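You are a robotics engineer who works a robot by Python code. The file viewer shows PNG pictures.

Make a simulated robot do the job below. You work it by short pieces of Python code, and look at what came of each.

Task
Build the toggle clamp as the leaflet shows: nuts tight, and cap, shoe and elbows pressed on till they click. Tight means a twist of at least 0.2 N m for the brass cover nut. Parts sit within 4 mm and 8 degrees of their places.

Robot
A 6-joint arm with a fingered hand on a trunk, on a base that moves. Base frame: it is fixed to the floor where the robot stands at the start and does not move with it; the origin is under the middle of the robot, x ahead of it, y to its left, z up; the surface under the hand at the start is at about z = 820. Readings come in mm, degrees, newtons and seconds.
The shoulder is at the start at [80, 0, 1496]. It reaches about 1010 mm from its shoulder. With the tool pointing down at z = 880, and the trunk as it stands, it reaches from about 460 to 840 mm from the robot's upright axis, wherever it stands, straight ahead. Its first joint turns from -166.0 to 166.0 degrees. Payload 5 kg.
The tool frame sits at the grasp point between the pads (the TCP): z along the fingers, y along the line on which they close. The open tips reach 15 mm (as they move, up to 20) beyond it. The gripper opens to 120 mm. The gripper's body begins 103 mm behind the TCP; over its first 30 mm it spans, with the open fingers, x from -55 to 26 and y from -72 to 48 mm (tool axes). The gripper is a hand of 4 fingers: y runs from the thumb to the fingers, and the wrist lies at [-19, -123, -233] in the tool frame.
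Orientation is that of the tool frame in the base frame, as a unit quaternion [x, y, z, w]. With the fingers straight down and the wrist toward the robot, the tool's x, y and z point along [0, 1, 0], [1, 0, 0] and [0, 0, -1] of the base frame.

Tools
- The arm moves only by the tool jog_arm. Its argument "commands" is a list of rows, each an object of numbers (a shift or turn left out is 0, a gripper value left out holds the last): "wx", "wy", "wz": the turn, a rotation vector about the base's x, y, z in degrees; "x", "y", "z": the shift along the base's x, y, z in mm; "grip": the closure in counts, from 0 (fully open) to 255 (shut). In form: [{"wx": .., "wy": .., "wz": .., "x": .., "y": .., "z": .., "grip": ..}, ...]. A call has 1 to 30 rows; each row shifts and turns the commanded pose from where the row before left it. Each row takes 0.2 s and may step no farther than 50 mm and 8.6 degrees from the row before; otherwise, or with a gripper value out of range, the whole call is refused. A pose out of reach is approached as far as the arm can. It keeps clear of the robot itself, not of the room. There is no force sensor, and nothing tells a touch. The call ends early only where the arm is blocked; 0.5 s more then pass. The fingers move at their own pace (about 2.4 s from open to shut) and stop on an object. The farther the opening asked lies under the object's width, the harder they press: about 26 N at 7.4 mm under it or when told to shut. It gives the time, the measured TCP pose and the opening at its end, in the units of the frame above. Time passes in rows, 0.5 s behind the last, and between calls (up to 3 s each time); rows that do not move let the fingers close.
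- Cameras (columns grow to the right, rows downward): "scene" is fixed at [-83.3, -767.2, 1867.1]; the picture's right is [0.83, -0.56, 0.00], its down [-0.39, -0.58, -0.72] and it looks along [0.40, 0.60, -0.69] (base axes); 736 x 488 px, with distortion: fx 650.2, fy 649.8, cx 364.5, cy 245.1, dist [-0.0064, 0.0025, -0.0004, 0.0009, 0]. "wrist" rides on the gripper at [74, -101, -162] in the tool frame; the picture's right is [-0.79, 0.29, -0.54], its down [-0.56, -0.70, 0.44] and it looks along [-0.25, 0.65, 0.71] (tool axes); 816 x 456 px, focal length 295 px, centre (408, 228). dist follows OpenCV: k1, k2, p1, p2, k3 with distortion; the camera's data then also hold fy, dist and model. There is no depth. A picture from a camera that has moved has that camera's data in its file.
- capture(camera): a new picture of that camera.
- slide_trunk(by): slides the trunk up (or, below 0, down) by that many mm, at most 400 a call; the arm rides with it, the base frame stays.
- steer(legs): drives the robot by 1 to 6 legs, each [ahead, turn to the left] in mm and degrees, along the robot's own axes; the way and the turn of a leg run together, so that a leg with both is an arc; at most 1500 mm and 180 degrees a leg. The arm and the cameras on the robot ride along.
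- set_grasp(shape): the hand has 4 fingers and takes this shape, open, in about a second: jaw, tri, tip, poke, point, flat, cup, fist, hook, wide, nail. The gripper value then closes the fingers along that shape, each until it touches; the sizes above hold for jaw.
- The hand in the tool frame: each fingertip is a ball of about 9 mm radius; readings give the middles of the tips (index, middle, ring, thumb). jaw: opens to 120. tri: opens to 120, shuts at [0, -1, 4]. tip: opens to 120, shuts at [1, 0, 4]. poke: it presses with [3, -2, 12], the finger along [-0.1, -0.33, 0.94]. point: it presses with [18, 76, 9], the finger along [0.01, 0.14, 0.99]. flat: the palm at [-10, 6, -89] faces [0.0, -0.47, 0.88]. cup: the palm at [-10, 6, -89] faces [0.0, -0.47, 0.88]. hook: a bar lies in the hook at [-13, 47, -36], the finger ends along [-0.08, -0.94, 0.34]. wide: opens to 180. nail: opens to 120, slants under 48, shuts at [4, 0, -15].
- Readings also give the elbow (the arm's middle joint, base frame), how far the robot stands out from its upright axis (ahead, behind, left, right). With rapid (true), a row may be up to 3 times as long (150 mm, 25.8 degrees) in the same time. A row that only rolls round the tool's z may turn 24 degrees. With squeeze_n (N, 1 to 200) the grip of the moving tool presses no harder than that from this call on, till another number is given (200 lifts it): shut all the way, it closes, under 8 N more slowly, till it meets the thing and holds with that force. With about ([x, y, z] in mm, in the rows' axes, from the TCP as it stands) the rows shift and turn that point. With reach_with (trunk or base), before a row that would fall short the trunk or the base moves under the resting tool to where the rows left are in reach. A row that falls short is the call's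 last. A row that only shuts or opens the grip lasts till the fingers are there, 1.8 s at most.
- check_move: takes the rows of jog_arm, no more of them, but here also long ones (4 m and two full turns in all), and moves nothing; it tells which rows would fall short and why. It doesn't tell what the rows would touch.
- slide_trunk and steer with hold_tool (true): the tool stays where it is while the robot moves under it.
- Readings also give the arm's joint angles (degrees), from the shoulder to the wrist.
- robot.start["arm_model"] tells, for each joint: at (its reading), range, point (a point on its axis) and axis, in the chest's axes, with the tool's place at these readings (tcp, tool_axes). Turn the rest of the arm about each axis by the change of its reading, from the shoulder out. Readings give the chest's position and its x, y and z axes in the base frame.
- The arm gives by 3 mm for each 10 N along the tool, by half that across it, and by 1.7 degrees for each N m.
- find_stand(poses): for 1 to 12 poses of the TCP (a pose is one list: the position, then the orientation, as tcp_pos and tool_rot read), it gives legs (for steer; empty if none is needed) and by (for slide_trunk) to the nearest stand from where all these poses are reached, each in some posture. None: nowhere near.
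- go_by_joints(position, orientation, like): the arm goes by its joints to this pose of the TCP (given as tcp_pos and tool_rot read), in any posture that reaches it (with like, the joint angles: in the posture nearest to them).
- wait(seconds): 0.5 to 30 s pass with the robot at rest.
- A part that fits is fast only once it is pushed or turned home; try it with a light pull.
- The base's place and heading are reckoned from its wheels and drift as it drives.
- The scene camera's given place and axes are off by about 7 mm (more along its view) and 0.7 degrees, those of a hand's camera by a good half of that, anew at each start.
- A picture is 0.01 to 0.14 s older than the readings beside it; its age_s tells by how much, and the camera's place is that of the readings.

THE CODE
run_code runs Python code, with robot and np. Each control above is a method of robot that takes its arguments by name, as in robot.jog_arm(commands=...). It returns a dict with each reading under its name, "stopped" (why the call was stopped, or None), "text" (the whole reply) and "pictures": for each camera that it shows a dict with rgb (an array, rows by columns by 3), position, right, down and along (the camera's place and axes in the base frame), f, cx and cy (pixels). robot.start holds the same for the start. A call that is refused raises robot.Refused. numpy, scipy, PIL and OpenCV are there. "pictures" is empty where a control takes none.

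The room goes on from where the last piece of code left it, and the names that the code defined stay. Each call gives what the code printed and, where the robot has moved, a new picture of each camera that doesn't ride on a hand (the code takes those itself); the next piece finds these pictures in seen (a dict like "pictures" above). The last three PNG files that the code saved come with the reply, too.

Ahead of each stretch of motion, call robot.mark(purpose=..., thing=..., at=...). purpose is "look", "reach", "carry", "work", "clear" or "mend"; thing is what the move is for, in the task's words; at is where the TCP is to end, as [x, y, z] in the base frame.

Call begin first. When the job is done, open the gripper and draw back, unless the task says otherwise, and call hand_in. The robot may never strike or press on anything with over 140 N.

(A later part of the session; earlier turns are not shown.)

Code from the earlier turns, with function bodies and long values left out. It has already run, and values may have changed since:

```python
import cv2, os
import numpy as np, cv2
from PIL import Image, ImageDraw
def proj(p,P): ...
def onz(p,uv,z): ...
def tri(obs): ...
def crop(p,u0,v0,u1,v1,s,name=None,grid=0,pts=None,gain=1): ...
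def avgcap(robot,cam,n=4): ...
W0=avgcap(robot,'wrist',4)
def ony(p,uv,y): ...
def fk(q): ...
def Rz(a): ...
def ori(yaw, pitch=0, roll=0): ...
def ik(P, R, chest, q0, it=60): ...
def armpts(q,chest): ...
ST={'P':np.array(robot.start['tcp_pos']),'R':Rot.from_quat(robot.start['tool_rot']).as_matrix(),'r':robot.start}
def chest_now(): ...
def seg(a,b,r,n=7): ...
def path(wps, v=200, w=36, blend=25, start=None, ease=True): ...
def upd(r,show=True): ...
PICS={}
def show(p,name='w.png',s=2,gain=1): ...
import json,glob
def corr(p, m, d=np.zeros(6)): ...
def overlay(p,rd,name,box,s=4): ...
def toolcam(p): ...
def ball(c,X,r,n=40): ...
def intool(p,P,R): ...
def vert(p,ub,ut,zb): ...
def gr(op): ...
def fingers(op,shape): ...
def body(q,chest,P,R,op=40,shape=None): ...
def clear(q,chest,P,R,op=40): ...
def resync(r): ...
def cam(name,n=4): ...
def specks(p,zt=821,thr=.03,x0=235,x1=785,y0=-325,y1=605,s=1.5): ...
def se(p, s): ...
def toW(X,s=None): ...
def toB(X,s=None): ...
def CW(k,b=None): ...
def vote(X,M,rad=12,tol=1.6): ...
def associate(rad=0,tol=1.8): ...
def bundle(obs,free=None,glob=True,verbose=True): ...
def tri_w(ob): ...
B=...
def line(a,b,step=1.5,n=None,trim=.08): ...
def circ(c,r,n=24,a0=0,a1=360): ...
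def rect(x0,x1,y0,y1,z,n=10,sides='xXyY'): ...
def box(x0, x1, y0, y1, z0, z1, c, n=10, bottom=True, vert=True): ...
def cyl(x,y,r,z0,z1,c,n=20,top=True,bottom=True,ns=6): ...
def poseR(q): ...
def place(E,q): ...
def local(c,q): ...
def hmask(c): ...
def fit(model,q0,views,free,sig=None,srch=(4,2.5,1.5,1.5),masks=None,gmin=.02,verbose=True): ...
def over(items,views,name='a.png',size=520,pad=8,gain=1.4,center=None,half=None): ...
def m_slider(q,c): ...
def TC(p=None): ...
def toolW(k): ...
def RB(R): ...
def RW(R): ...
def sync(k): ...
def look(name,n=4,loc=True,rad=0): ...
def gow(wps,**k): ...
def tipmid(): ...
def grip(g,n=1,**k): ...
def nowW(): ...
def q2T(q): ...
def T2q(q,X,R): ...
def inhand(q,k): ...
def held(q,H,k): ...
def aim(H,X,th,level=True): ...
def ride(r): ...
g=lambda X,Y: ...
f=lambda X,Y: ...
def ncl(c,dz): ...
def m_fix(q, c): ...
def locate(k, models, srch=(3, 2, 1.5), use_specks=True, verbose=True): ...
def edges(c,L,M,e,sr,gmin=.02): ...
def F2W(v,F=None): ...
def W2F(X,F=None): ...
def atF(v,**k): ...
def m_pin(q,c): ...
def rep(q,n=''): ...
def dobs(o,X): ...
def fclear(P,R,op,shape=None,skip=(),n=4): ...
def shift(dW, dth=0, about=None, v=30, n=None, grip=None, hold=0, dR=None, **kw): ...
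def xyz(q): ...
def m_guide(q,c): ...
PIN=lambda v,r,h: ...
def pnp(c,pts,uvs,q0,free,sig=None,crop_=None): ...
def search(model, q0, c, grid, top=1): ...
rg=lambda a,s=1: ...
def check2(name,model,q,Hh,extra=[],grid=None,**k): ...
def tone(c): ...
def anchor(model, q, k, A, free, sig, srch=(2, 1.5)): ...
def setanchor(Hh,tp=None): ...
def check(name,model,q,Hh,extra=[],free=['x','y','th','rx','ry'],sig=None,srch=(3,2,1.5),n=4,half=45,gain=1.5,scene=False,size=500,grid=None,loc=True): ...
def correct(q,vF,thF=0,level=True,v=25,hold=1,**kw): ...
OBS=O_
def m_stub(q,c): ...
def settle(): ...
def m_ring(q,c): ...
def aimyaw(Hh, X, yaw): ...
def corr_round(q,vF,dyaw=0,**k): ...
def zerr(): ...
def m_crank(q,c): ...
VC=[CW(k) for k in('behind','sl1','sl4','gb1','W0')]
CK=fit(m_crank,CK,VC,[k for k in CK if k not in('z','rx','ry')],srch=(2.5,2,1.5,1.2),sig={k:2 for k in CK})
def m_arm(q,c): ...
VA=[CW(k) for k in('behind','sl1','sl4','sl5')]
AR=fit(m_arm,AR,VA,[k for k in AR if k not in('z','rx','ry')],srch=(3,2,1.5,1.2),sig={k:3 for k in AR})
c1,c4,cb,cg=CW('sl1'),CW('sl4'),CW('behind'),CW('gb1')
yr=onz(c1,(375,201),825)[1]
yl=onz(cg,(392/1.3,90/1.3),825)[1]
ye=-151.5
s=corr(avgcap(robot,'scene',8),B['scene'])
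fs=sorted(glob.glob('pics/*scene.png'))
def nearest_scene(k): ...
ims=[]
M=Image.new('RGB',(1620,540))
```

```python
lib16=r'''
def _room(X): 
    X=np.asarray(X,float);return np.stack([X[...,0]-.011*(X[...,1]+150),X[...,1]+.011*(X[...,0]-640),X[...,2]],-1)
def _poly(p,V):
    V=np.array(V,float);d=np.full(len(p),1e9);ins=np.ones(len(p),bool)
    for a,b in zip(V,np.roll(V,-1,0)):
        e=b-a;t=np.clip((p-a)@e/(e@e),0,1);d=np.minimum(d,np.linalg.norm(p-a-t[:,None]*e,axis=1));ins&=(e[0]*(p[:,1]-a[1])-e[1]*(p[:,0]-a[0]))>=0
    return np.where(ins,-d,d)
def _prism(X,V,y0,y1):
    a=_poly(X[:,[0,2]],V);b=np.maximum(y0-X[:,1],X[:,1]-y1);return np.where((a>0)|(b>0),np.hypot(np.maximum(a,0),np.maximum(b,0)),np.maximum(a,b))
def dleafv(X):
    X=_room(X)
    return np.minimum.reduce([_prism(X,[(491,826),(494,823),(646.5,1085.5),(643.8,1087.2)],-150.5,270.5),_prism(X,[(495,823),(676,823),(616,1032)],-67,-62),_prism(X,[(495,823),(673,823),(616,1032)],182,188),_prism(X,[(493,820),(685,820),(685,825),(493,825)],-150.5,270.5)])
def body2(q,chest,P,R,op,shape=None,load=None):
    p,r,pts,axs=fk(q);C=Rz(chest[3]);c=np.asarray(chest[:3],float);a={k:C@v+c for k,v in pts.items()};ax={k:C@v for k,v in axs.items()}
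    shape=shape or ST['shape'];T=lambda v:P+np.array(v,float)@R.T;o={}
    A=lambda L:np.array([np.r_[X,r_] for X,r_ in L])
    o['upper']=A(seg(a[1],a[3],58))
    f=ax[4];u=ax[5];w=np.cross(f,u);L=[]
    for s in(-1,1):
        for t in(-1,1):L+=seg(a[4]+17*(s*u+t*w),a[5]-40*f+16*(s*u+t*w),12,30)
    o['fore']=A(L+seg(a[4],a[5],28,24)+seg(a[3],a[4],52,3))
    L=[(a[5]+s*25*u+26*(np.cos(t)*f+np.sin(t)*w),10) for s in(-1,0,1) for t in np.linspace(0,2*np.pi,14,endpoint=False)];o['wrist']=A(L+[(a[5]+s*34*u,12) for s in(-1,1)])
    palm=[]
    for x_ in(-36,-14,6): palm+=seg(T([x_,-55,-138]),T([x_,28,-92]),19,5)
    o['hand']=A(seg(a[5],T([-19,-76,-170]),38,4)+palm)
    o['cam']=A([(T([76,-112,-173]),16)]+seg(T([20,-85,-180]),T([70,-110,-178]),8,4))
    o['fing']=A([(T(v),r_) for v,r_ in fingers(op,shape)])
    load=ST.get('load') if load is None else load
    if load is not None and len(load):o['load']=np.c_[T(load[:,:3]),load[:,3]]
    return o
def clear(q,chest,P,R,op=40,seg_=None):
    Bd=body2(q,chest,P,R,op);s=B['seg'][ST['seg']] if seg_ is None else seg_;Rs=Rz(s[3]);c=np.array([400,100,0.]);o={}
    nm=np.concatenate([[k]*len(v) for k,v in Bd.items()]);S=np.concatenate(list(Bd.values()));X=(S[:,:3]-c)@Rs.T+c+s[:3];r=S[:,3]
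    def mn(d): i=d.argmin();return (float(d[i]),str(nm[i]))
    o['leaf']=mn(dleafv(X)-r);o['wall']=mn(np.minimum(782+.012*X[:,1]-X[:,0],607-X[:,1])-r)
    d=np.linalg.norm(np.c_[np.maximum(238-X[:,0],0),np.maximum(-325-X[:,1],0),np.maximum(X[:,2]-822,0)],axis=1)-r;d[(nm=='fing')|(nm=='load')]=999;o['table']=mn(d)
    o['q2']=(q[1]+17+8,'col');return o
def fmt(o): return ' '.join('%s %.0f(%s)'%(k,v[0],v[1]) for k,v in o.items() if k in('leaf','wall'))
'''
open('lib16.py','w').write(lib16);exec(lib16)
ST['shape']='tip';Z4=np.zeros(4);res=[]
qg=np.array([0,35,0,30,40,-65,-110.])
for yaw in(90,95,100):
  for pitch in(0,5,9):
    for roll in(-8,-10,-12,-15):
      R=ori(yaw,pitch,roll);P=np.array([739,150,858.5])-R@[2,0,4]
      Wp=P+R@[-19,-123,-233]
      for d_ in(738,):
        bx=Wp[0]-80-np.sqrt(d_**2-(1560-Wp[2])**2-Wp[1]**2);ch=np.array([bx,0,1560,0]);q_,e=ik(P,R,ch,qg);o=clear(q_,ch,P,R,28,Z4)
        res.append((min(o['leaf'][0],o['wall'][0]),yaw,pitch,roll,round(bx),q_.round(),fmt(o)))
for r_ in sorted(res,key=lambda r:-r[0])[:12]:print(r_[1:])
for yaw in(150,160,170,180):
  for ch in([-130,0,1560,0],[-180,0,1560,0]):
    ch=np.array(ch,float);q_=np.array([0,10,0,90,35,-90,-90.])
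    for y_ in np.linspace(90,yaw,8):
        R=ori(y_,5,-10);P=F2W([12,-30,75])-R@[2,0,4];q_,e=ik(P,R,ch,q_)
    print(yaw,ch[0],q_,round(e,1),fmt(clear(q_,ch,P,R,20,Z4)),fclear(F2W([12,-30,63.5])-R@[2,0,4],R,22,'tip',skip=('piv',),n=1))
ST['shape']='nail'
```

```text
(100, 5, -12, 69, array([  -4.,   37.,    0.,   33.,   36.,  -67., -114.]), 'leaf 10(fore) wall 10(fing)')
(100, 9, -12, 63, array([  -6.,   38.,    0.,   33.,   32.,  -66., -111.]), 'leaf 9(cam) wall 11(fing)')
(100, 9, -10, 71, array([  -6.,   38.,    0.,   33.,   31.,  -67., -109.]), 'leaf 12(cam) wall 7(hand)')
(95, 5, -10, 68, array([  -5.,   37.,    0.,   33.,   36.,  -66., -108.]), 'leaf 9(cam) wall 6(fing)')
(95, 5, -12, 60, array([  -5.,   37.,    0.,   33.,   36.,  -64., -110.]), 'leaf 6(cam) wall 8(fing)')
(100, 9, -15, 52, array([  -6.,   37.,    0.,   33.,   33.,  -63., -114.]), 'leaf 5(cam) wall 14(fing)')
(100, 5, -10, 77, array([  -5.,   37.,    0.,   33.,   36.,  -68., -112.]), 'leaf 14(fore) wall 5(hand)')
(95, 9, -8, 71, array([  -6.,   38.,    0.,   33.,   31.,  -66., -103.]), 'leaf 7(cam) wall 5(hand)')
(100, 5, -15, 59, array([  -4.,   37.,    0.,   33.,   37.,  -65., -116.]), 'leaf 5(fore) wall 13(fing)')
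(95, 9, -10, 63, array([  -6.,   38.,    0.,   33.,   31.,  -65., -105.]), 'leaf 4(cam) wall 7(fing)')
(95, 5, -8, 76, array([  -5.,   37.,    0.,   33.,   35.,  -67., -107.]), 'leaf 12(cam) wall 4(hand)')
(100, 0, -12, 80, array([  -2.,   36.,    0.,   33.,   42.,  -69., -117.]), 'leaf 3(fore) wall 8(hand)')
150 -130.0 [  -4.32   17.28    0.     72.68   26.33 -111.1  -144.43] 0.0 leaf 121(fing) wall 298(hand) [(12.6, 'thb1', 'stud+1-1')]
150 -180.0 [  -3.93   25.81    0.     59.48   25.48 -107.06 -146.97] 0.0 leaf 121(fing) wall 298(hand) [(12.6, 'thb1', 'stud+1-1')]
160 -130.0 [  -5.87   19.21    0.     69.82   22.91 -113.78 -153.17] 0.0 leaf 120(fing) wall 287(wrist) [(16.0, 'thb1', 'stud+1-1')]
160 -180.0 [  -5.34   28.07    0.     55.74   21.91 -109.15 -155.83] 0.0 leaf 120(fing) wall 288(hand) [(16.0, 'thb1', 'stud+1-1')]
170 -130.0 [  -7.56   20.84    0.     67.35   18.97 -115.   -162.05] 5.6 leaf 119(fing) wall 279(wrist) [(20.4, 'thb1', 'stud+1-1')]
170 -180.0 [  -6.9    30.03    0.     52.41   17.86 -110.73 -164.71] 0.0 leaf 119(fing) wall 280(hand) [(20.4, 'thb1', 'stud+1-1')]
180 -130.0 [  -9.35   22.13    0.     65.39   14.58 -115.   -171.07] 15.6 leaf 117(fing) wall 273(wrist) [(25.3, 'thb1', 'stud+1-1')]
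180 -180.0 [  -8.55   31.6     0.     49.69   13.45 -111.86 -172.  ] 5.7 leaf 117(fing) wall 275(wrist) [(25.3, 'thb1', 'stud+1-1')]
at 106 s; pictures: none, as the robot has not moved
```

```python
ST['shape']='tip'
def trace(wps,ch,start,q,op,every=1,**k):
    ps=path(wps,start=start,**k)
    for i,(p_,r_,g) in enumerate(ps):
        q,e=ik(p_,r_,ch,q)
        if i%every==0 or i==len(ps)-1:print(p_.round(),q.round(),'e%.0f'%e,fmt(clear(q,ch,p_,r_,op,Z4)))
    return q
ch=np.array([64,0,1560,0.]);Rc=ori(100,3.5,-12);Pc=np.array([739,150,859.7])-Rc@[2,0,3.7]
st=(np.array([625,-240,1010.]),ori(45,0,-8));q_,e=ik(*st,ch,np.array([30,20,0,80,30,-90,-60.]));print(q_,e)
win=[((700,-215,985),ori(62,3,-10)),((737,-125,950),ori(100,3.5,-12)),((738,-62,905),Rc),((738,30,893),Rc),(Pc+[-1,0,29],Rc),(Pc,Rc)]
q_=trace(win,ch,st,q_,28)
```

```text
[ 39.53  17.88   0.    88.52  36.12 -93.57 -80.69] 0.0004965232039144992
[ 634. -237. 1007.] [ 39.  19.   0.  86.  36. -93. -82.] e0 leaf 34(hand) wall 90(hand)
[ 659. -229.  999.] [ 36.  22.   0.  80.  36. -92. -87.] e0 leaf 25(hand) wall 66(hand)
[ 688. -218.  989.] [ 33.  27.   0.  72.  35. -91. -93.] e0 leaf 30(hand) wall 39(hand)
[ 704. -204.  981.] [ 31.  30.   0.  66.  35. -91. -99.] e0 leaf 33(hand) wall 26(fing)
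[ 711. -188.  975.] [  29.   32.    0.   62.   35.  -91. -105.] e0 leaf 30(hand) wall 22(fing)
[ 718. -172.  968.] [  28.   34.    0.   57.   35.  -92. -111.] e0 leaf 30(hand) wall 18(fing)
[ 725. -155.  962.] [  26.   36.    0.   52.   35.  -92. -117.] e0 leaf 33(hand) wall 15(fing)
[ 731. -139.  955.] [  24.   39.    0.   45.   35.  -92. -123.] e0 leaf 39(hand) wall 13(fing)
[ 736. -118.  944.] [  22.   41.    0.   40.   34.  -90. -128.] e0 leaf 45(hand) wall 10(fing)
[738. -90. 925.] [  19.   41.    0.   37.   34.  -87. -128.] e0 leaf 41(cam) wall 9(wrist)
[738. -57. 908.] [  16.   40.    0.   36.   35.  -83. -127.] e0 leaf 12(cam) wall 9(wrist)
[738. -19. 899.] [  13.   38.    0.   38.   35.  -82. -124.] e0 leaf -2(cam) wall 10(fing)
[738.  19. 895.] [   9.   36.    0.   40.   36.  -80. -121.] e0 leaf -1(cam) wall 10(fing)
[738.  57. 893.] [   5.   35.    0.   42.   36.  -78. -118.] e0 leaf 0(cam) wall 10(fing)
[739.  95. 893.] [   2.   34.    0.   42.   36.  -76. -115.] e0 leaf 0(cam) wall 10(fing)
[739. 132. 890.] [  -2.   35.    0.   41.   36.  -74. -112.] e0 leaf 2(cam) wall 10(fing)
[740. 149. 875.] [  -4.   37.    0.   34.   38.  -69. -114.] e0 leaf 10(cam) wall 10(fing)
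[740. 150. 864.] [  -4.   40.    0.   27.   39.  -65. -117.] e0 leaf 13(fore) wall 9(fing)
at 106 s; pictures: none, as the robot has not moved
```

```python
from scipy.optimize import minimize
def dtab(S,boxes):
    d=np.full(len(S),999.)
    for x0,x1,y0,y1,zt in boxes:
        d=np.minimum(d,np.linalg.norm(np.c_[np.maximum(np.maximum(x0-S[:,0],S[:,0]-x1),0),np.maximum(np.maximum(y0-S[:,1],S[:,1]-y1),0),np.maximum(S[:,2]-zt,0)],axis=1)-S[:,3])
    return d.min()
BOX=[(715,744,-44,91,836),(727,734,42,79,851)]
Lc=np.array([np.r_[Rc.T@(xyz(CK)+poseR(CK)@v-Pc),r_] for v,r_ in[((-8,-8,3),4),((-8,8,3),4),((32,-8,3),4),((32,8,3),4),((10,0,3),4),((0,0,15),11)]])
def score(p_,r_,ch,q,load,op=20,boxes=BOX):
    q,e=ik(p_,r_,ch,q,it=25);ST['load']=load;o=clear(q,ch,p_,r_,op,Z4);b=body2(q,ch,p_,r_,op);ST['load']=None
    S=np.r_[b['fing'],b['load']] if load is not None else b['fing']
    return min(o['leaf'][0],o['wall'][0],dtab(S,boxes)+2,(q[3]-24)*1.5,(q[5]+113)*2)-e*3,q,o
def best(y,x0,ch,load,q,lam=.004,ref=None):
    f=lambda v:-score(np.array([v[0],y,v[1]]),ori(*v[2:]),ch,q,load)[0]+lam*np.sum((v[2:]-np.array([100,3.5,-12]))**2)
    r=minimize(f,x0,method='Nelder-Mead',options=dict(maxfev=350,initial_simplex=np.r_[[x0],x0+np.diag([-5,8,8,-4,-4.])]));return r.x
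q_=np.array([-2,35,0,41,36,-74,-112.]);v=np.array([738,885,105,2,-14.]);COR={}
for y in(150,115,60,10,-30,-70):
    v=best(y,v,ch,Lc,q_);s_,q_,o=score(np.array([v[0],y,v[1]]),ori(*v[2:]),ch,q_,Lc);COR[y]=v.copy();print(y,v.round(1),round(s_,1),q_.round(),fmt(o))
```

```text
150 [732.7 874.6 107.2   3.3 -14.4] 15.2 [  -3.   37.    0.   34.   38.  -72. -122.] leaf 15(cam) wall 15(hand)
115 [741.  895.7 116.7   5.9 -23.6] 20.9 [   1.   32.    0.   46.   39.  -78. -135.] leaf 21(cam) wall 21(load)
60 [738.8 913.8 116.8  -0.9 -26.9] 22.1 [   9.   34.    0.   43.   45.  -85. -143.] leaf 22(fore) wall 22(wrist)
10 [731.3 922.4 123.7   1.6 -30.9] 27.0 [  14.   34.    0.   44.   44.  -90. -154.] leaf 27(cam) wall 27(wrist)
-30 [732.  929.9 118.8   0.1 -28.3] 27.4 [  18.   36.    0.   42.   43.  -92. -150.] leaf 28(hand) wall 27(load)
-70 [725.4 943.7 111.2  -1.5 -22.4] 30.1 [  21.   36.    0.   45.   42.  -94. -141.] leaf 30(hand) wall 30(fing)
at 106 s; pictures: none, as the robot has not moved
```

```python
ST['shape']='nail';sync('ws8');robot.mark(purpose='reach',thing='crank',at=[740,150,863])
gow([((405,-80,915),ori(55,0,-6)),((430,-245,885),ori(45,0,-8))],v=190,op=27)
ride(robot.slide_trunk(by=131))
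upd(robot.set_grasp(shape='tip'));ST['shape']='tip'
print(ST['r']['trunk travel left (down, up)'])
ride(robot.steer(legs=[[194,0]]));print(ST['r']['text'] if ST['r']['stopped'] else '')
ST['seg']=2;B['seg'][2]=B['seg'][1].copy();settle()
c=look('ck0',rad=12);print(fmt(clear(np.array(ST['r']['joint angles']),chest_now(),ST['P'],ST['R'],110)))
```

```text
sync [-1.33 -1.43  0.52] [-0.02  0.15 -0.  ]
sim rows 12 ikerr 0.0 {'leaf': (70, 'fing', 9), 'wall': (294, 'hand', 11), 'table': (134, 'hand', 11), 'q2': (29, 'col', 1)} q [ 40.05  18.47   0.    88.65  36.27 -94.45 -80.69]
t 108.6 tcp [ 429.3 -244.9  884.4] err [-0.22  0.56 -0.88] [ 0.2   0.22 -0.24] open 27.3 q [40.1, 18.4, 0.0, 88.6, 36.4, -94.5, -80.5] chest [-130.9, 0.2, 1429.4]  
t 110.7 tcp [ 429.2 -244.2 1014.5] err [0. 0. 0.] [0. 0. 0.] open 27.3 q [40.0, 18.3, 0.0, 88.8, 36.3, -94.3, -80.5] chest [-130.4, -0.0, 1560.5]  
[-131.8, 0.1, -0.0]
t 111.6 tcp [ 429.3 -244.1 1015. ] err [0.1 0.1 0.5] [-0.15 -0.06 -0.  ] open 109.6 q [39.9, 18.3, 0.0, 88.8, 36.3, -94.3, -80.5] chest [-130.7, 0.3, 1560.5]  
[-839.0, 1.0]
t 113.8 tcp [ 622.2 -245.1 1014.8] err [0. 0. 0.] [0. 0. 0.] open 109.2 q [40.0, 18.3, 0.0, 88.8, 36.3, -94.3, -80.5] chest [63.1, -0.7, 1559.8]  
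[59.6, -5.3, 0.1]

t 114.4 tcp [ 621.2 -245.  1015. ] err [-1.   0.1  0.2] [0. 0. 0.] open 109.2 q [40.0, 18.3, 0.0, 88.8, 36.3, -94.4, -80.5] chest [61.1, -1.3, 1559.7]  
obs {'ck0': 66} rms 0.58
  ck0 [-0.16  0.09  0.17 -0.06 -0.06 -0.02]
 seg 2 [ 2.2   1.11 -0.2   0.1 ]
leaf 34(fing) wall 97(fing)
at 115 s; pictures: scene
```

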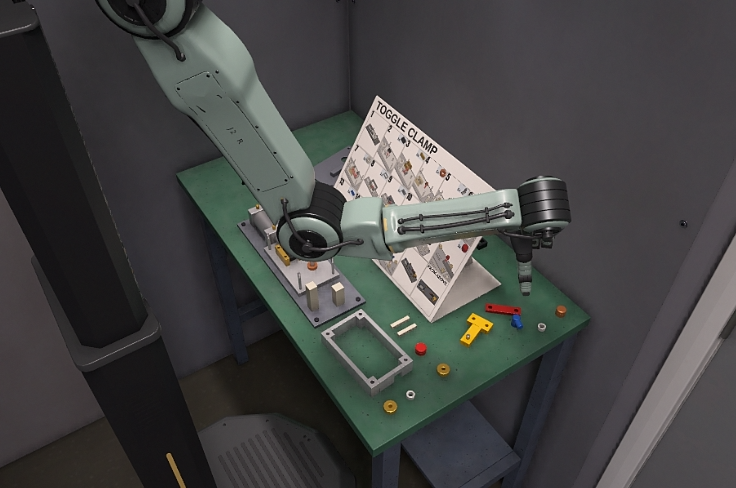

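```python
sync('ck0');G=gr(30)
WIN=[((700,-215,988),ori(62,3,-10),G),((722,-130,962),ori(100,0,-18),G),((730,-50,932),ori(113,0,-22),G),((736,50,910),ori(113,1,-22),G),((738,112,890),ori(110,3,-18),G)]
gow(WIN,v=[120,120,130,130,90],w=32,op=60);settle()
c=look('ck1',6);show(c,s=1.6,gain=1.3);CK=fit(m_crank,CK,[c],['x','y','th']);over([(m_crank,CK)],[c],size=450,pad=10)
```

```text
sync [-2.08 -0.64  1.52] [-0.16 -0.01 -0.02]
sim rows 23 ikerr 0.0 {'leaf': (6, 'cam', 16), 'wall': (16, 'hand', 22), 'table': (133, 'hand', 22), 'q2': (44, 'col', 0)} q [   0.98   34.57    0.     40.9    38.95  -76.88 -127.09]
Traceback (most recent call last):
  File "code95", line 4, in <module>
    gow(WIN,v=[120,120,130,130,90],w=32,op=60);settle()
    ~~~^^^^^^^^^^^^^^^^^^^^^^^^^^^^^^^^^^^^^^^
RuntimeError: unsafe path
at 115 s; pictures: none, as the robot has not moved
```

```python
WIN=[((700,-215,988),ori(62,3,-10),G),((720,-130,960),ori(100,-1,-19),G),((731,-45,925),ori(117,-1,-27),G),((738,55,906),ori(117,0,-26),G),((740,114,888),ori(113,3,-20),G)]
gow(WIN,v=[120,120,130,130,90],w=32,op=60,minc=12);settle()
c=look('ck1',6);show(c,s=1.6,gain=1.3);CK=fit(m_crank,CK,[c],['x','y','th']);over([(m_crank,CK)],[c],size=450,pad=10)
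```

```text
sim rows 23 ikerr 0.0 {'leaf': (17, 'hand', 9), 'wall': (15, 'hand', 22), 'table': (130, 'hand', 22), 'q2': (44, 'col', 0)} q [   1.15   35.35    0.     38.75   39.93  -76.53 -131.86]
t 122.5 tcp [738.5 112.6 887. ] err [ 0.68  0.29 -1.2 ] [-0.03 -0.11  0.14] open 29.7 q [1.2, 35.6, 0.0, 38.0, 40.1, -76.1, -132.5] chest [60.4, -1.2, 1560.7]  
t 123.0 tcp [738.8 112.7 887.1] err [ 0.98  0.39 -1.1 ] [-0.03 -0.11  0.14] open 29.7 q [1.2, 35.6, 0.0, 38.0, 40.2, -76.1, -132.5] chest [60.6, -1.0, 1560.7]  
obs {'ck1': 13} rms 0.58
  ck1 [ 0.17 -0.04  0.24 -0.07  0.08  0.08]
 seg 2 [ 2.21  1.12 -0.2   0.1 ]
x=739.28(0.06) y=150.53(0.07) th=101.28(0.20) n [151] rms 0.91
at 123 s; pictures: scene, w.png, a.png
```

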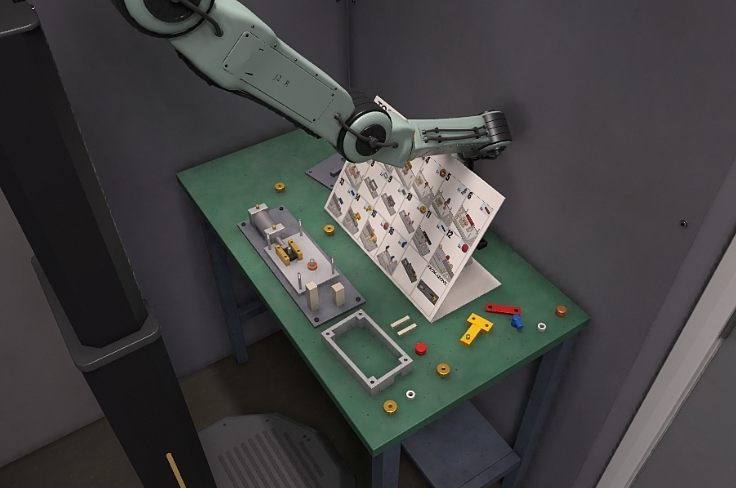

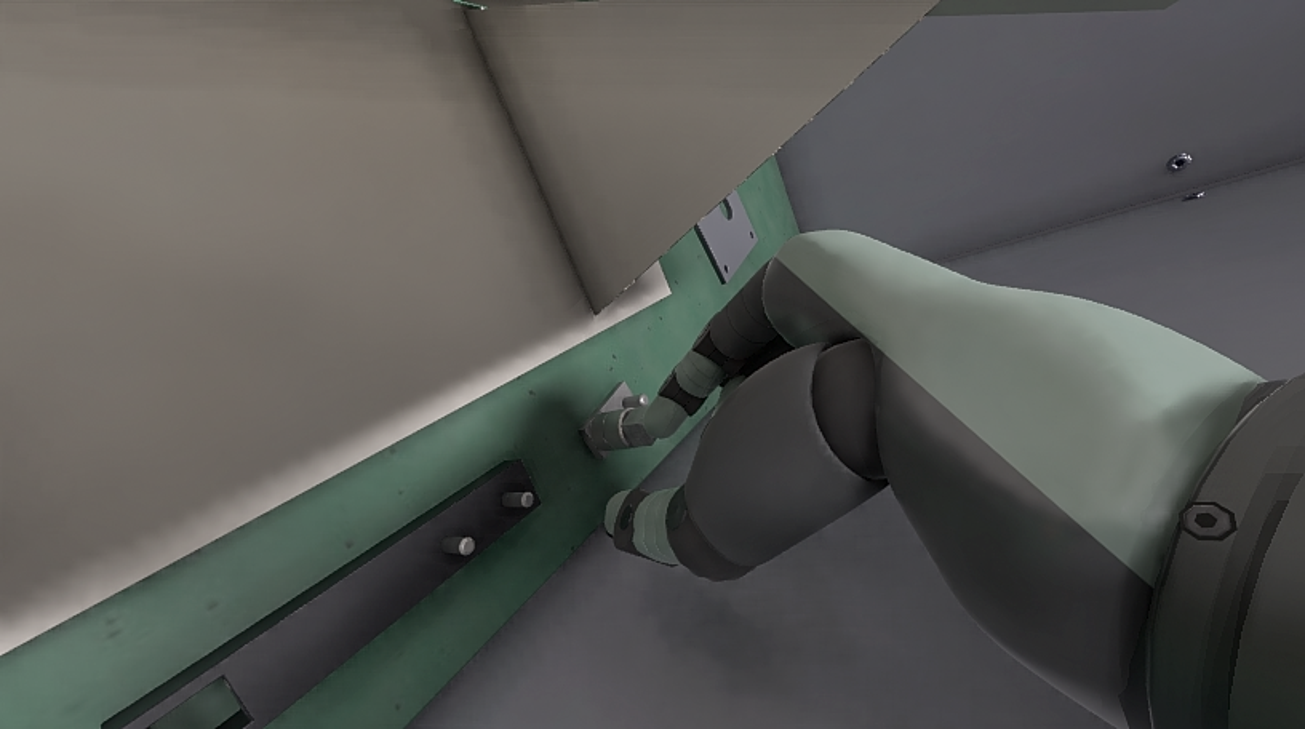

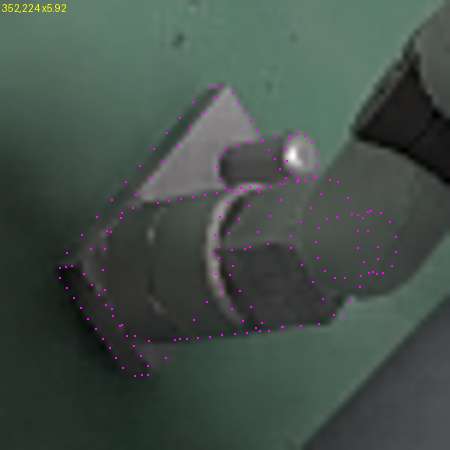

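```python
sync('ck1');Rc=ori(100,3.5,-12);Pc=np.array([CK['x'],CK['y'],859.5])-Rc@[1.5,-.3,3.7]
R1=ori(113,3,-20);R2=ori(104,3.5,-14.5)
W=[(np.array([CK['x']-1,CK['y'],890])-R1@[1.5,-.3,3.7],R1),(np.array([CK['x'],CK['y'],872])-R2@[1.5,-.3,3.7],R2),(Pc,Rc)]
gow(W,v=[70,45,35],w=25,op=30,minc=7);settle()
c=look('ck2',6);CK2=fit(m_crank,CK,[c],['x','y','th']);over([(m_crank,CK2)],[c],size=550,pad=22);print(toolW('ck2')[0]-Pc,ST['r']['fingertips'])
```

```text
sync [ 0.54  0.14 -0.37] [ 0.1  -0.16  0.01]
sim rows 9 ikerr 0.0 {'leaf': (13, 'fore', 8), 'wall': (10, 'fing', 8), 'table': (109, 'hand', 8), 'q2': (60, 'col', 3)} q [  -3.84   40.33    0.     25.78   38.88  -64.7  -117.2 ]
t 125.3 tcp [738.1 150.5 863.5] err [ 0.35  1.   -0.1 ] [ 0.05 -0.04 -0.22] open 29.7 q [-3.8, 40.1, 0.0, 26.1, 39.0, -64.7, -117.2] chest [60.3, -1.1, 1560.7]  
t 125.8 tcp [738.2 150.5 863.4] err [ 0.45  1.   -0.2 ] [ 0.16 -0.02 -0.1 ] open 29.7 q [-3.8, 40.1, 0.0, 26.1, 39.0, -64.7, -117.2] chest [60.5, -1.1, 1560.7]  
obs {'ck2': 9} rms 0.58
  ck2 [-0.76 -0.34 -0.43  0.03 -0.04  0.11]
 seg 2 [ 2.21  1.12 -0.19  0.1 ]
x=739.04(0.05) y=150.41(0.05) th=100.79(0.18) n [178] rms 1.02
[ 0.32 -0.03 -0.62] [[1.4, 23.6, 5.1], [-11.5, -3.4, -55.2], [-33.7, -7.9, -64.3], [0.7, -25.7, 3.6]]
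at 126 s; pictures: scene, a.png
```

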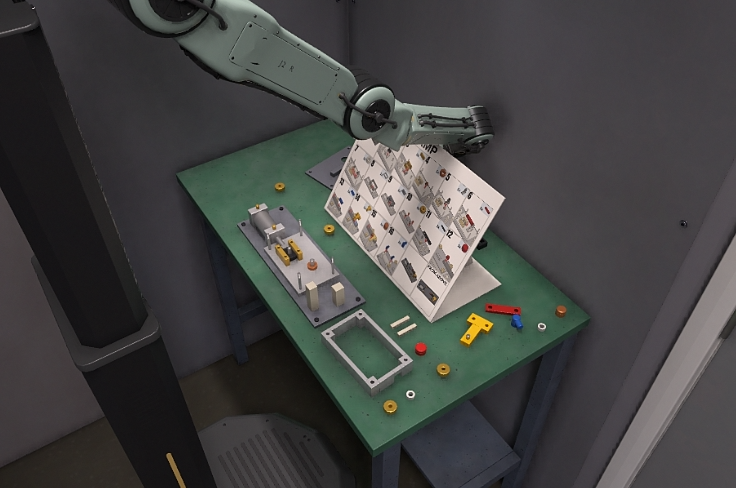

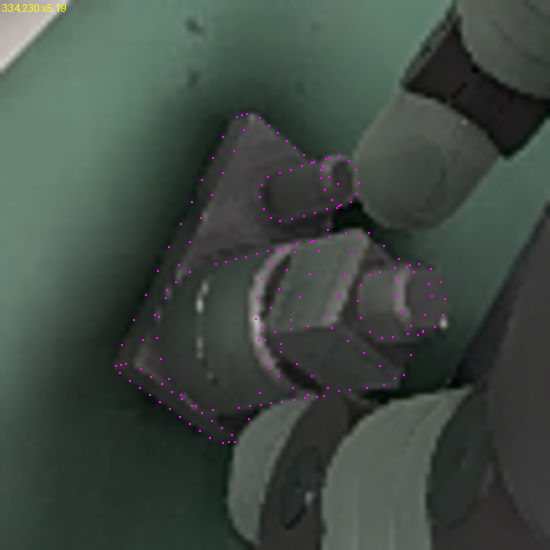

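```python
import os,glob
fs=sorted(glob.glob('/workdir/runs/start0/lib*.py'),key=lambda f:int(''.join(c for c in os.path.basename(f) if c.isdigit()) or 0))
print([(os.path.basename(f),os.path.getsize(f)) for f in fs])
for f in fs[1:6]:
    print('#####',os.path.basename(f)); print(open(f).read())
```

```text
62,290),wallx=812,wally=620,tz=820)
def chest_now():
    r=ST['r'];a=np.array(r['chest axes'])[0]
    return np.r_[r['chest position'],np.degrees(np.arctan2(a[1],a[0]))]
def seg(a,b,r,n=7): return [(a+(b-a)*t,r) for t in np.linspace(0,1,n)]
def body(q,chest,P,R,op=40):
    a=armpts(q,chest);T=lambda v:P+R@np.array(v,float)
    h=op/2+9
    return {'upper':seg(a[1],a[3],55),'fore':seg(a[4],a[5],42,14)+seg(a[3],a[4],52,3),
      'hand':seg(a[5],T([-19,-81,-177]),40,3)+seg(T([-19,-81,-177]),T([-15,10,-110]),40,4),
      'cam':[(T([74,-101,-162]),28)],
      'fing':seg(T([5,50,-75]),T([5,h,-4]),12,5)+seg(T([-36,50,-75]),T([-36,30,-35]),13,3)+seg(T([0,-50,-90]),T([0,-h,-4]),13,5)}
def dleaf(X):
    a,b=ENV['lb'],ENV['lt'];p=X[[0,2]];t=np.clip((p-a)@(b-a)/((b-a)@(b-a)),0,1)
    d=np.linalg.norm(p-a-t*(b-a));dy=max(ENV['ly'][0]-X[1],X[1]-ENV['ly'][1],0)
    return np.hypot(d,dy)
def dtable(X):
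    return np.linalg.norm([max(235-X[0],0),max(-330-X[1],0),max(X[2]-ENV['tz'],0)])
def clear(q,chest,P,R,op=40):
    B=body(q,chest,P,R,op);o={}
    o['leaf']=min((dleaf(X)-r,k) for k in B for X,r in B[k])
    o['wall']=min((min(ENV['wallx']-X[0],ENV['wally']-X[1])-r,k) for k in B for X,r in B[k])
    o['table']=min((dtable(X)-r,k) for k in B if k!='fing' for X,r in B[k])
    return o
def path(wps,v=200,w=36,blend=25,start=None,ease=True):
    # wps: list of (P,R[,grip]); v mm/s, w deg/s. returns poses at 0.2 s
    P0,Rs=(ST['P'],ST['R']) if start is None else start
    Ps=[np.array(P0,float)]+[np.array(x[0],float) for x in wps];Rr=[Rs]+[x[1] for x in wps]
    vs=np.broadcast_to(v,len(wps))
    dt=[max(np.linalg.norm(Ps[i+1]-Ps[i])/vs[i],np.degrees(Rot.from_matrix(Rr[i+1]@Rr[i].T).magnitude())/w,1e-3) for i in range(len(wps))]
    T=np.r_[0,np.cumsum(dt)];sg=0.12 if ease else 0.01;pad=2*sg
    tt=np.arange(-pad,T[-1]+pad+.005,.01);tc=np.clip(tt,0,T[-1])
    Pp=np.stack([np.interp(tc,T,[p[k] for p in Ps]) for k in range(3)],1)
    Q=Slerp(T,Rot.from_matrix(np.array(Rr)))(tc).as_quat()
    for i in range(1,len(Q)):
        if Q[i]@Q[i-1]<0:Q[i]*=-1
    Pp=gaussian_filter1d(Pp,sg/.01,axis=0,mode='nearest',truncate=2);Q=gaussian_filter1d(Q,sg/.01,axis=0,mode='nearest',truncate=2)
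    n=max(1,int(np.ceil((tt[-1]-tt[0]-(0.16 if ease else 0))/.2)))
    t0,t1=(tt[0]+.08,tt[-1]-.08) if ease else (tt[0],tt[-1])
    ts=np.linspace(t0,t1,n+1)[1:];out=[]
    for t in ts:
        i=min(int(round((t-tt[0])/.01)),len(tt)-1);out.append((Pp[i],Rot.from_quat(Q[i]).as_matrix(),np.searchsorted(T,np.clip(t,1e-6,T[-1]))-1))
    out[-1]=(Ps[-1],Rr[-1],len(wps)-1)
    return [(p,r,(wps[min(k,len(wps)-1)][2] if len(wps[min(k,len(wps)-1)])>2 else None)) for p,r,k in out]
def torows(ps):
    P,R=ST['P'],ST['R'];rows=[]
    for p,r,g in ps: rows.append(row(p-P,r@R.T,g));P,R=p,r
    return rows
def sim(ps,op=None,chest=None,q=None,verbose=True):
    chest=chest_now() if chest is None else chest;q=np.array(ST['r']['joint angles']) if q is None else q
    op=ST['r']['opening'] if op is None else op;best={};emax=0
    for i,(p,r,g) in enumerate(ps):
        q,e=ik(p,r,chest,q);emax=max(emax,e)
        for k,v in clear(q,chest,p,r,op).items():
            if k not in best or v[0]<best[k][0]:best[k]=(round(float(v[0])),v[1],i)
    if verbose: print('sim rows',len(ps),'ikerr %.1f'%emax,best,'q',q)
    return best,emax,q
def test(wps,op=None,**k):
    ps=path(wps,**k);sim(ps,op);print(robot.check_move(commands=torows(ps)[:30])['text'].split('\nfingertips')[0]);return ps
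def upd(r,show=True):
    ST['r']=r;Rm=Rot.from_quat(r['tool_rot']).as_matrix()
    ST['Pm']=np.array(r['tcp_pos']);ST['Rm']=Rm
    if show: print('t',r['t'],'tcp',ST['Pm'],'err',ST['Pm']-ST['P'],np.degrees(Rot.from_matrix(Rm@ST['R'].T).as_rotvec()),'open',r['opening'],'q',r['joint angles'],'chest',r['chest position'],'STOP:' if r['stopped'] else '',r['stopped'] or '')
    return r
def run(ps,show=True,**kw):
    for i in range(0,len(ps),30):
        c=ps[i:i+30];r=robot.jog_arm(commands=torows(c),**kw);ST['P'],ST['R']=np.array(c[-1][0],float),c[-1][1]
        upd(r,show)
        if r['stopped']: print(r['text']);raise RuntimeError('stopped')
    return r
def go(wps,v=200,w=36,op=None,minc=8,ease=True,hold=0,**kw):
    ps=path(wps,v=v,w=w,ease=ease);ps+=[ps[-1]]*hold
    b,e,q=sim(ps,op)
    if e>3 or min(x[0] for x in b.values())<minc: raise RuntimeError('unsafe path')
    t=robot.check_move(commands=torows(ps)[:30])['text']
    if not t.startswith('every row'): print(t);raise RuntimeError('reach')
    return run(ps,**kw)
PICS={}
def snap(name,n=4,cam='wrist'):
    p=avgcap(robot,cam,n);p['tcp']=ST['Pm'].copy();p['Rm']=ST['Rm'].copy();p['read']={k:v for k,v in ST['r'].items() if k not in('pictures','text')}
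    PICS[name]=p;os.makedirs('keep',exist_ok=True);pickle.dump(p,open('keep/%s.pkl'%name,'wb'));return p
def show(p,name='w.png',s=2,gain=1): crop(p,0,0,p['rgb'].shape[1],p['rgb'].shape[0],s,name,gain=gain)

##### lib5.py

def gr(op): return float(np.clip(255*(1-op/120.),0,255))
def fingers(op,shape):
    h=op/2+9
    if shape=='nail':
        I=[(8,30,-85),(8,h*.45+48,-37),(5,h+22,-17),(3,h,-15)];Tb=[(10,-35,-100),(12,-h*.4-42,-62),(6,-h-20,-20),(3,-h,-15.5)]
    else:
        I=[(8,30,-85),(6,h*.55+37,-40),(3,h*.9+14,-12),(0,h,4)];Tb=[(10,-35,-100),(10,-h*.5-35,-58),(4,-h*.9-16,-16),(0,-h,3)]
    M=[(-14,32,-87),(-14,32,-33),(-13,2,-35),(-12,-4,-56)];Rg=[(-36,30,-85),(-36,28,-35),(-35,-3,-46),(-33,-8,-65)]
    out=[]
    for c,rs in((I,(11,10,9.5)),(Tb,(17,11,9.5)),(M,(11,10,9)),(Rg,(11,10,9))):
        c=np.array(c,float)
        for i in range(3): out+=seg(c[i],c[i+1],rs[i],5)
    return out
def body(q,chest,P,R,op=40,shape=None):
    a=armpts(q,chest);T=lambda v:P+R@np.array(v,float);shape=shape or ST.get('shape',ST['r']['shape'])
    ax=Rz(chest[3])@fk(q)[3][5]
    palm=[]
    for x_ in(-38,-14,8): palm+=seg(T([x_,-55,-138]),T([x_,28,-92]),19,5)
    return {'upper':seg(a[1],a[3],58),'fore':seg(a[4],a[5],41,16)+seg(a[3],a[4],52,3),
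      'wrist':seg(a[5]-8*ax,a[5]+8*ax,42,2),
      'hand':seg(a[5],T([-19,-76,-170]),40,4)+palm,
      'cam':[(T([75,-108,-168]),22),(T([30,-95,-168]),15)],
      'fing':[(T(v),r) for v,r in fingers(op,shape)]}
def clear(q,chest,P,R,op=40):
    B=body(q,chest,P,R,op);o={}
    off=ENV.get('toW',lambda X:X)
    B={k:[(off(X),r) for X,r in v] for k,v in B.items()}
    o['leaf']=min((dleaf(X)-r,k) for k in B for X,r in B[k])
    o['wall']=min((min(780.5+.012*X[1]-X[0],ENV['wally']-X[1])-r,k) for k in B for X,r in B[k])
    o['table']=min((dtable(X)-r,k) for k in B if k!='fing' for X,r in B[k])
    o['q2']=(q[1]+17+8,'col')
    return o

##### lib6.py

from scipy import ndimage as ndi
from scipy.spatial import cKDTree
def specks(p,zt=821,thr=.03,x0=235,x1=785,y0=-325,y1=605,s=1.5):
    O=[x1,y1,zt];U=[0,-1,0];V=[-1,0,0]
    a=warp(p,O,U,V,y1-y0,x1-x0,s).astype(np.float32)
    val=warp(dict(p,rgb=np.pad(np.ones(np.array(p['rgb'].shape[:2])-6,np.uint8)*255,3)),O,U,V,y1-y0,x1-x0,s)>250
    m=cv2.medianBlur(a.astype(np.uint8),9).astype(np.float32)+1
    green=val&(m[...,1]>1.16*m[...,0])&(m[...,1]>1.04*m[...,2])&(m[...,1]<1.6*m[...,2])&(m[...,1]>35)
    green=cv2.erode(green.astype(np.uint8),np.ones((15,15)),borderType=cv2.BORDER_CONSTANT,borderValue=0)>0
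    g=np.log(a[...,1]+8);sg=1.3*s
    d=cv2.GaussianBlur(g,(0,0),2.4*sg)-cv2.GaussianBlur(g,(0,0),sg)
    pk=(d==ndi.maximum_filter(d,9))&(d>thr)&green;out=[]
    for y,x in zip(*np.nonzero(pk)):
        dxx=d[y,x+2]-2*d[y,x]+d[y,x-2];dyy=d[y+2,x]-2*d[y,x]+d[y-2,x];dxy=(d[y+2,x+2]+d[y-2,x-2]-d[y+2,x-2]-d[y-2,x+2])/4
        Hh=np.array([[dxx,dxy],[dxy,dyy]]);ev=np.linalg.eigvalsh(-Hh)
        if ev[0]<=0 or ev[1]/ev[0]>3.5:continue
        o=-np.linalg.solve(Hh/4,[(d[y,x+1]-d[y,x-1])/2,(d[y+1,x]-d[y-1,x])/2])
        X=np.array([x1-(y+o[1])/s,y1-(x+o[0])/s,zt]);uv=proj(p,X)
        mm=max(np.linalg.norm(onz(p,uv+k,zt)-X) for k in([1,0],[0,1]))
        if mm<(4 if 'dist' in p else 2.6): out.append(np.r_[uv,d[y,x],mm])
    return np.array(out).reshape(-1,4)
at 126 s; pictures: none, as the robot has not moved
```

```python
print([(os.path.basename(f),os.path.getsize(f)) for f in fs])
for f in fs[6:9]:
    print('#####',os.path.basename(f)); print(open(f).read())
```

```text
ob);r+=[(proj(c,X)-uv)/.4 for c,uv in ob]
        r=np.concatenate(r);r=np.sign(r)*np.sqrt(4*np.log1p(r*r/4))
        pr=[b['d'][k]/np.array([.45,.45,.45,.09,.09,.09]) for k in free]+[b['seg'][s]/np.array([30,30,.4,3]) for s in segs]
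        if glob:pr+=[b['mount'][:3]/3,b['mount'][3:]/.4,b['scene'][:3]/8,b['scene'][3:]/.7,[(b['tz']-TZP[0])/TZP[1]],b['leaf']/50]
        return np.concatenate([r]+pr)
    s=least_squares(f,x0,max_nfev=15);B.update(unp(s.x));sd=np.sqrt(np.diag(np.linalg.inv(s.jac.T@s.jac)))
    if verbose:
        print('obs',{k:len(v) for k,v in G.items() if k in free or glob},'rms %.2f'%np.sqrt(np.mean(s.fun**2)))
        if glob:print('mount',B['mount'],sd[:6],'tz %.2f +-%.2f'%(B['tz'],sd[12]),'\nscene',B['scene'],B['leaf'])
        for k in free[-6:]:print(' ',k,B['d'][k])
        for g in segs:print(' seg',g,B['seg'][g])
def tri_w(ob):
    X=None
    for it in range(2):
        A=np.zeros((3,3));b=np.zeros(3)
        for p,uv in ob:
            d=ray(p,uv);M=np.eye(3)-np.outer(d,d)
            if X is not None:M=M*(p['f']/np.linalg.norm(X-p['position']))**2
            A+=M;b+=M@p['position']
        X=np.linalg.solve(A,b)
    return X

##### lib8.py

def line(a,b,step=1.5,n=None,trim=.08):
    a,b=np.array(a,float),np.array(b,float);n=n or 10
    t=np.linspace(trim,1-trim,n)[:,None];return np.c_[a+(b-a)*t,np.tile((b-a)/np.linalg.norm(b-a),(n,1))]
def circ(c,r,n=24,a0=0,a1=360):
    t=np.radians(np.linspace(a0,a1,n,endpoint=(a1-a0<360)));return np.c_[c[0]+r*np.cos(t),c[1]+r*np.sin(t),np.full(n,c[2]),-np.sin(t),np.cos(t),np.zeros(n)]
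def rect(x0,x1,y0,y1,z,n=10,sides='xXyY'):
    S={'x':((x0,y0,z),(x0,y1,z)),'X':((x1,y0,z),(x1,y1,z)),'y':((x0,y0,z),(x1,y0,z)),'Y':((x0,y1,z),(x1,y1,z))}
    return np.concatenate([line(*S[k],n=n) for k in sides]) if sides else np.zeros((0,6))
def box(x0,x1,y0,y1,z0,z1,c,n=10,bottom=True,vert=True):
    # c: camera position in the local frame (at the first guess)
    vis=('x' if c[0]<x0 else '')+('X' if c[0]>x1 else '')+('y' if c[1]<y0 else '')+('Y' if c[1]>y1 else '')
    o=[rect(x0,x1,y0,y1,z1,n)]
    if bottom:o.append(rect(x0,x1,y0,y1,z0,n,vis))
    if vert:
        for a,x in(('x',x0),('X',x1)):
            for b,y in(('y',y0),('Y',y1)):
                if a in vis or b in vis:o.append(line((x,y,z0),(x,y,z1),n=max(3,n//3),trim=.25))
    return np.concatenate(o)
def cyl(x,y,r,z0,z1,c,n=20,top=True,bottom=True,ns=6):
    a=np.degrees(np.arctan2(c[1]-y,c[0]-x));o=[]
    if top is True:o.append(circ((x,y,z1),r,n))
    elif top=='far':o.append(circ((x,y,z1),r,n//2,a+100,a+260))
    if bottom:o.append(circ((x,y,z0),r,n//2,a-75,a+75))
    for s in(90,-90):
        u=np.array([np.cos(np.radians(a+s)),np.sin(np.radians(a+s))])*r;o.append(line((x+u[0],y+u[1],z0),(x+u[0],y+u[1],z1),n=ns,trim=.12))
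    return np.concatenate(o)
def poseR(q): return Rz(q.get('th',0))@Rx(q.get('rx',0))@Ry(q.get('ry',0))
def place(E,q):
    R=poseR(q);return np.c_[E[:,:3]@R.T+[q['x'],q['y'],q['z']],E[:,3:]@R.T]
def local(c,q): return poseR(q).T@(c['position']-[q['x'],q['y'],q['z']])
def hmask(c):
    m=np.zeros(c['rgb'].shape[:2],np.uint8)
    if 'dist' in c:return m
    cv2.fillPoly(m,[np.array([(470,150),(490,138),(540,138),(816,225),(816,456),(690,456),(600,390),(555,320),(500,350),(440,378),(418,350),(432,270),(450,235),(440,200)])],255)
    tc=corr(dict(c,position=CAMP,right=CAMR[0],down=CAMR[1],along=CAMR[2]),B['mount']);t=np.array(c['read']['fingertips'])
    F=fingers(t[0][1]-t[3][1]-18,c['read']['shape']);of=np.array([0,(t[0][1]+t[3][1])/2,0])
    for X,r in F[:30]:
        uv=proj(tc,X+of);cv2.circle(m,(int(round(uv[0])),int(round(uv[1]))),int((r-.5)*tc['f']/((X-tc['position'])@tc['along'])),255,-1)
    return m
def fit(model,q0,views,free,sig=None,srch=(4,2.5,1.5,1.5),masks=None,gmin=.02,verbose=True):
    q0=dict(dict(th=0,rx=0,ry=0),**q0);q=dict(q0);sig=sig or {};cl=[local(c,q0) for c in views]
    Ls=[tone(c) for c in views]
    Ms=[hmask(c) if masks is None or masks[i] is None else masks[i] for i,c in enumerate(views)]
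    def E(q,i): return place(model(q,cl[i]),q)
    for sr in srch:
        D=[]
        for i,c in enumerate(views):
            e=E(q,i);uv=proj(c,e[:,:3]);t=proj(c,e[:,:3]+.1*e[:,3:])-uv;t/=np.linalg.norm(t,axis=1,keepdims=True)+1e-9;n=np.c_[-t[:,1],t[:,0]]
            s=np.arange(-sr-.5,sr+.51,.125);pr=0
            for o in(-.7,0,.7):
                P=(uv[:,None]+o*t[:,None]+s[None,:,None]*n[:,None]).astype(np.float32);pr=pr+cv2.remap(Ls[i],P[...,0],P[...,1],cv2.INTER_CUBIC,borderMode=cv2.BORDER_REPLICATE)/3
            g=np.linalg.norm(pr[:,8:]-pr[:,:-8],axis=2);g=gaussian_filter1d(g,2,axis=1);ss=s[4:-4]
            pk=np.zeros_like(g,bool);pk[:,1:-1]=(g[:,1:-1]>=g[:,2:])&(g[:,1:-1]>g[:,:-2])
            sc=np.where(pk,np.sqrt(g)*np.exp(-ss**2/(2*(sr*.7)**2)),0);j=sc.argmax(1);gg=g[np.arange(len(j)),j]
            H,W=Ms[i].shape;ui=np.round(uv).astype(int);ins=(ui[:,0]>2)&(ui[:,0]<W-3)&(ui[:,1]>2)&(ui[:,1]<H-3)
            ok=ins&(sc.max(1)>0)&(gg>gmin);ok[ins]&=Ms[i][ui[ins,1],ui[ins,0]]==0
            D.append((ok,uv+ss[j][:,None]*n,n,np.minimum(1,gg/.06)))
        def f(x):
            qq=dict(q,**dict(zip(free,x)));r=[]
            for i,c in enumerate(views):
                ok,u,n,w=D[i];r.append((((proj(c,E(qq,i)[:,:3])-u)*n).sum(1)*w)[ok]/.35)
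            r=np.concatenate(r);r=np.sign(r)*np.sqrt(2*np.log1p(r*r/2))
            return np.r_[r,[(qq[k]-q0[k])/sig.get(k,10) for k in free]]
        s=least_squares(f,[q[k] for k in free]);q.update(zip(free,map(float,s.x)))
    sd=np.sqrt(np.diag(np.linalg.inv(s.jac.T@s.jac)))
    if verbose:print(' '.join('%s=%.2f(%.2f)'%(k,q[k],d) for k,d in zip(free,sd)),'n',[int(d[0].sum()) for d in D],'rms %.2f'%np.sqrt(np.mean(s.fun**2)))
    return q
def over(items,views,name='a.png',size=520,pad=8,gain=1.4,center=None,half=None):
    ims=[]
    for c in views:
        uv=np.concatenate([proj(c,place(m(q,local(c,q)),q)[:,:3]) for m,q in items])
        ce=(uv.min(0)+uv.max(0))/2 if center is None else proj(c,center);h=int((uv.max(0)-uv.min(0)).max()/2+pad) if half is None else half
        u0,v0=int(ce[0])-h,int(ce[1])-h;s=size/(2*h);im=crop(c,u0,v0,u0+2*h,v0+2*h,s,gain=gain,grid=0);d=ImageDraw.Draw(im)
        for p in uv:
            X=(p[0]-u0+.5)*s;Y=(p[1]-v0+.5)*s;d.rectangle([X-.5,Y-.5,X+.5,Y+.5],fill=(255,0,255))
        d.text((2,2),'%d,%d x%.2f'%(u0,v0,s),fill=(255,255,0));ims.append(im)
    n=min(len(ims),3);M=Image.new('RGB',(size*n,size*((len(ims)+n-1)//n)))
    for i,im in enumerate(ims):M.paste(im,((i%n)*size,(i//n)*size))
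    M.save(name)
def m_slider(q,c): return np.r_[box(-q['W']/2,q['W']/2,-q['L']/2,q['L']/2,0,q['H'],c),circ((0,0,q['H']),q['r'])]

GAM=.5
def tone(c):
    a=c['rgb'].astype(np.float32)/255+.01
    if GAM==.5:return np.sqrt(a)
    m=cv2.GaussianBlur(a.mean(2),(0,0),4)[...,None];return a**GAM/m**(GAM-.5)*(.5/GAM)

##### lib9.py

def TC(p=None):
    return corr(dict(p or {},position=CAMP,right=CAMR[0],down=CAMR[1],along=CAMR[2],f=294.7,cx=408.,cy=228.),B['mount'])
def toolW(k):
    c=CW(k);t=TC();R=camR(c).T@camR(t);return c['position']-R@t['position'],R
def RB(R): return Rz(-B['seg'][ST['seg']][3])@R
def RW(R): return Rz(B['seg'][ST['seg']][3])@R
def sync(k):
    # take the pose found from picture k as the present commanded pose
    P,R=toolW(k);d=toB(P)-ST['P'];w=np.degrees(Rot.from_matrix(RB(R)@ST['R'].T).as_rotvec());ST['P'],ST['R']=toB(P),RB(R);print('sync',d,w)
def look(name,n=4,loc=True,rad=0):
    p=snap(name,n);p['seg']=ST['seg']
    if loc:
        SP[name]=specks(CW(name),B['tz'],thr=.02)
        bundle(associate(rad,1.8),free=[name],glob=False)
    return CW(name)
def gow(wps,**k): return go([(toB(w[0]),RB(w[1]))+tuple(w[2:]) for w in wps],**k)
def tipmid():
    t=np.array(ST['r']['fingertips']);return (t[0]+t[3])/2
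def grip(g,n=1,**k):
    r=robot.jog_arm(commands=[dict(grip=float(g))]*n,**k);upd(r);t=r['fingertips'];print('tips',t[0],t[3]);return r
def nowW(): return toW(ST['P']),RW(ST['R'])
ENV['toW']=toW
at 126 s; pictures: none, as the robot has not moved
```

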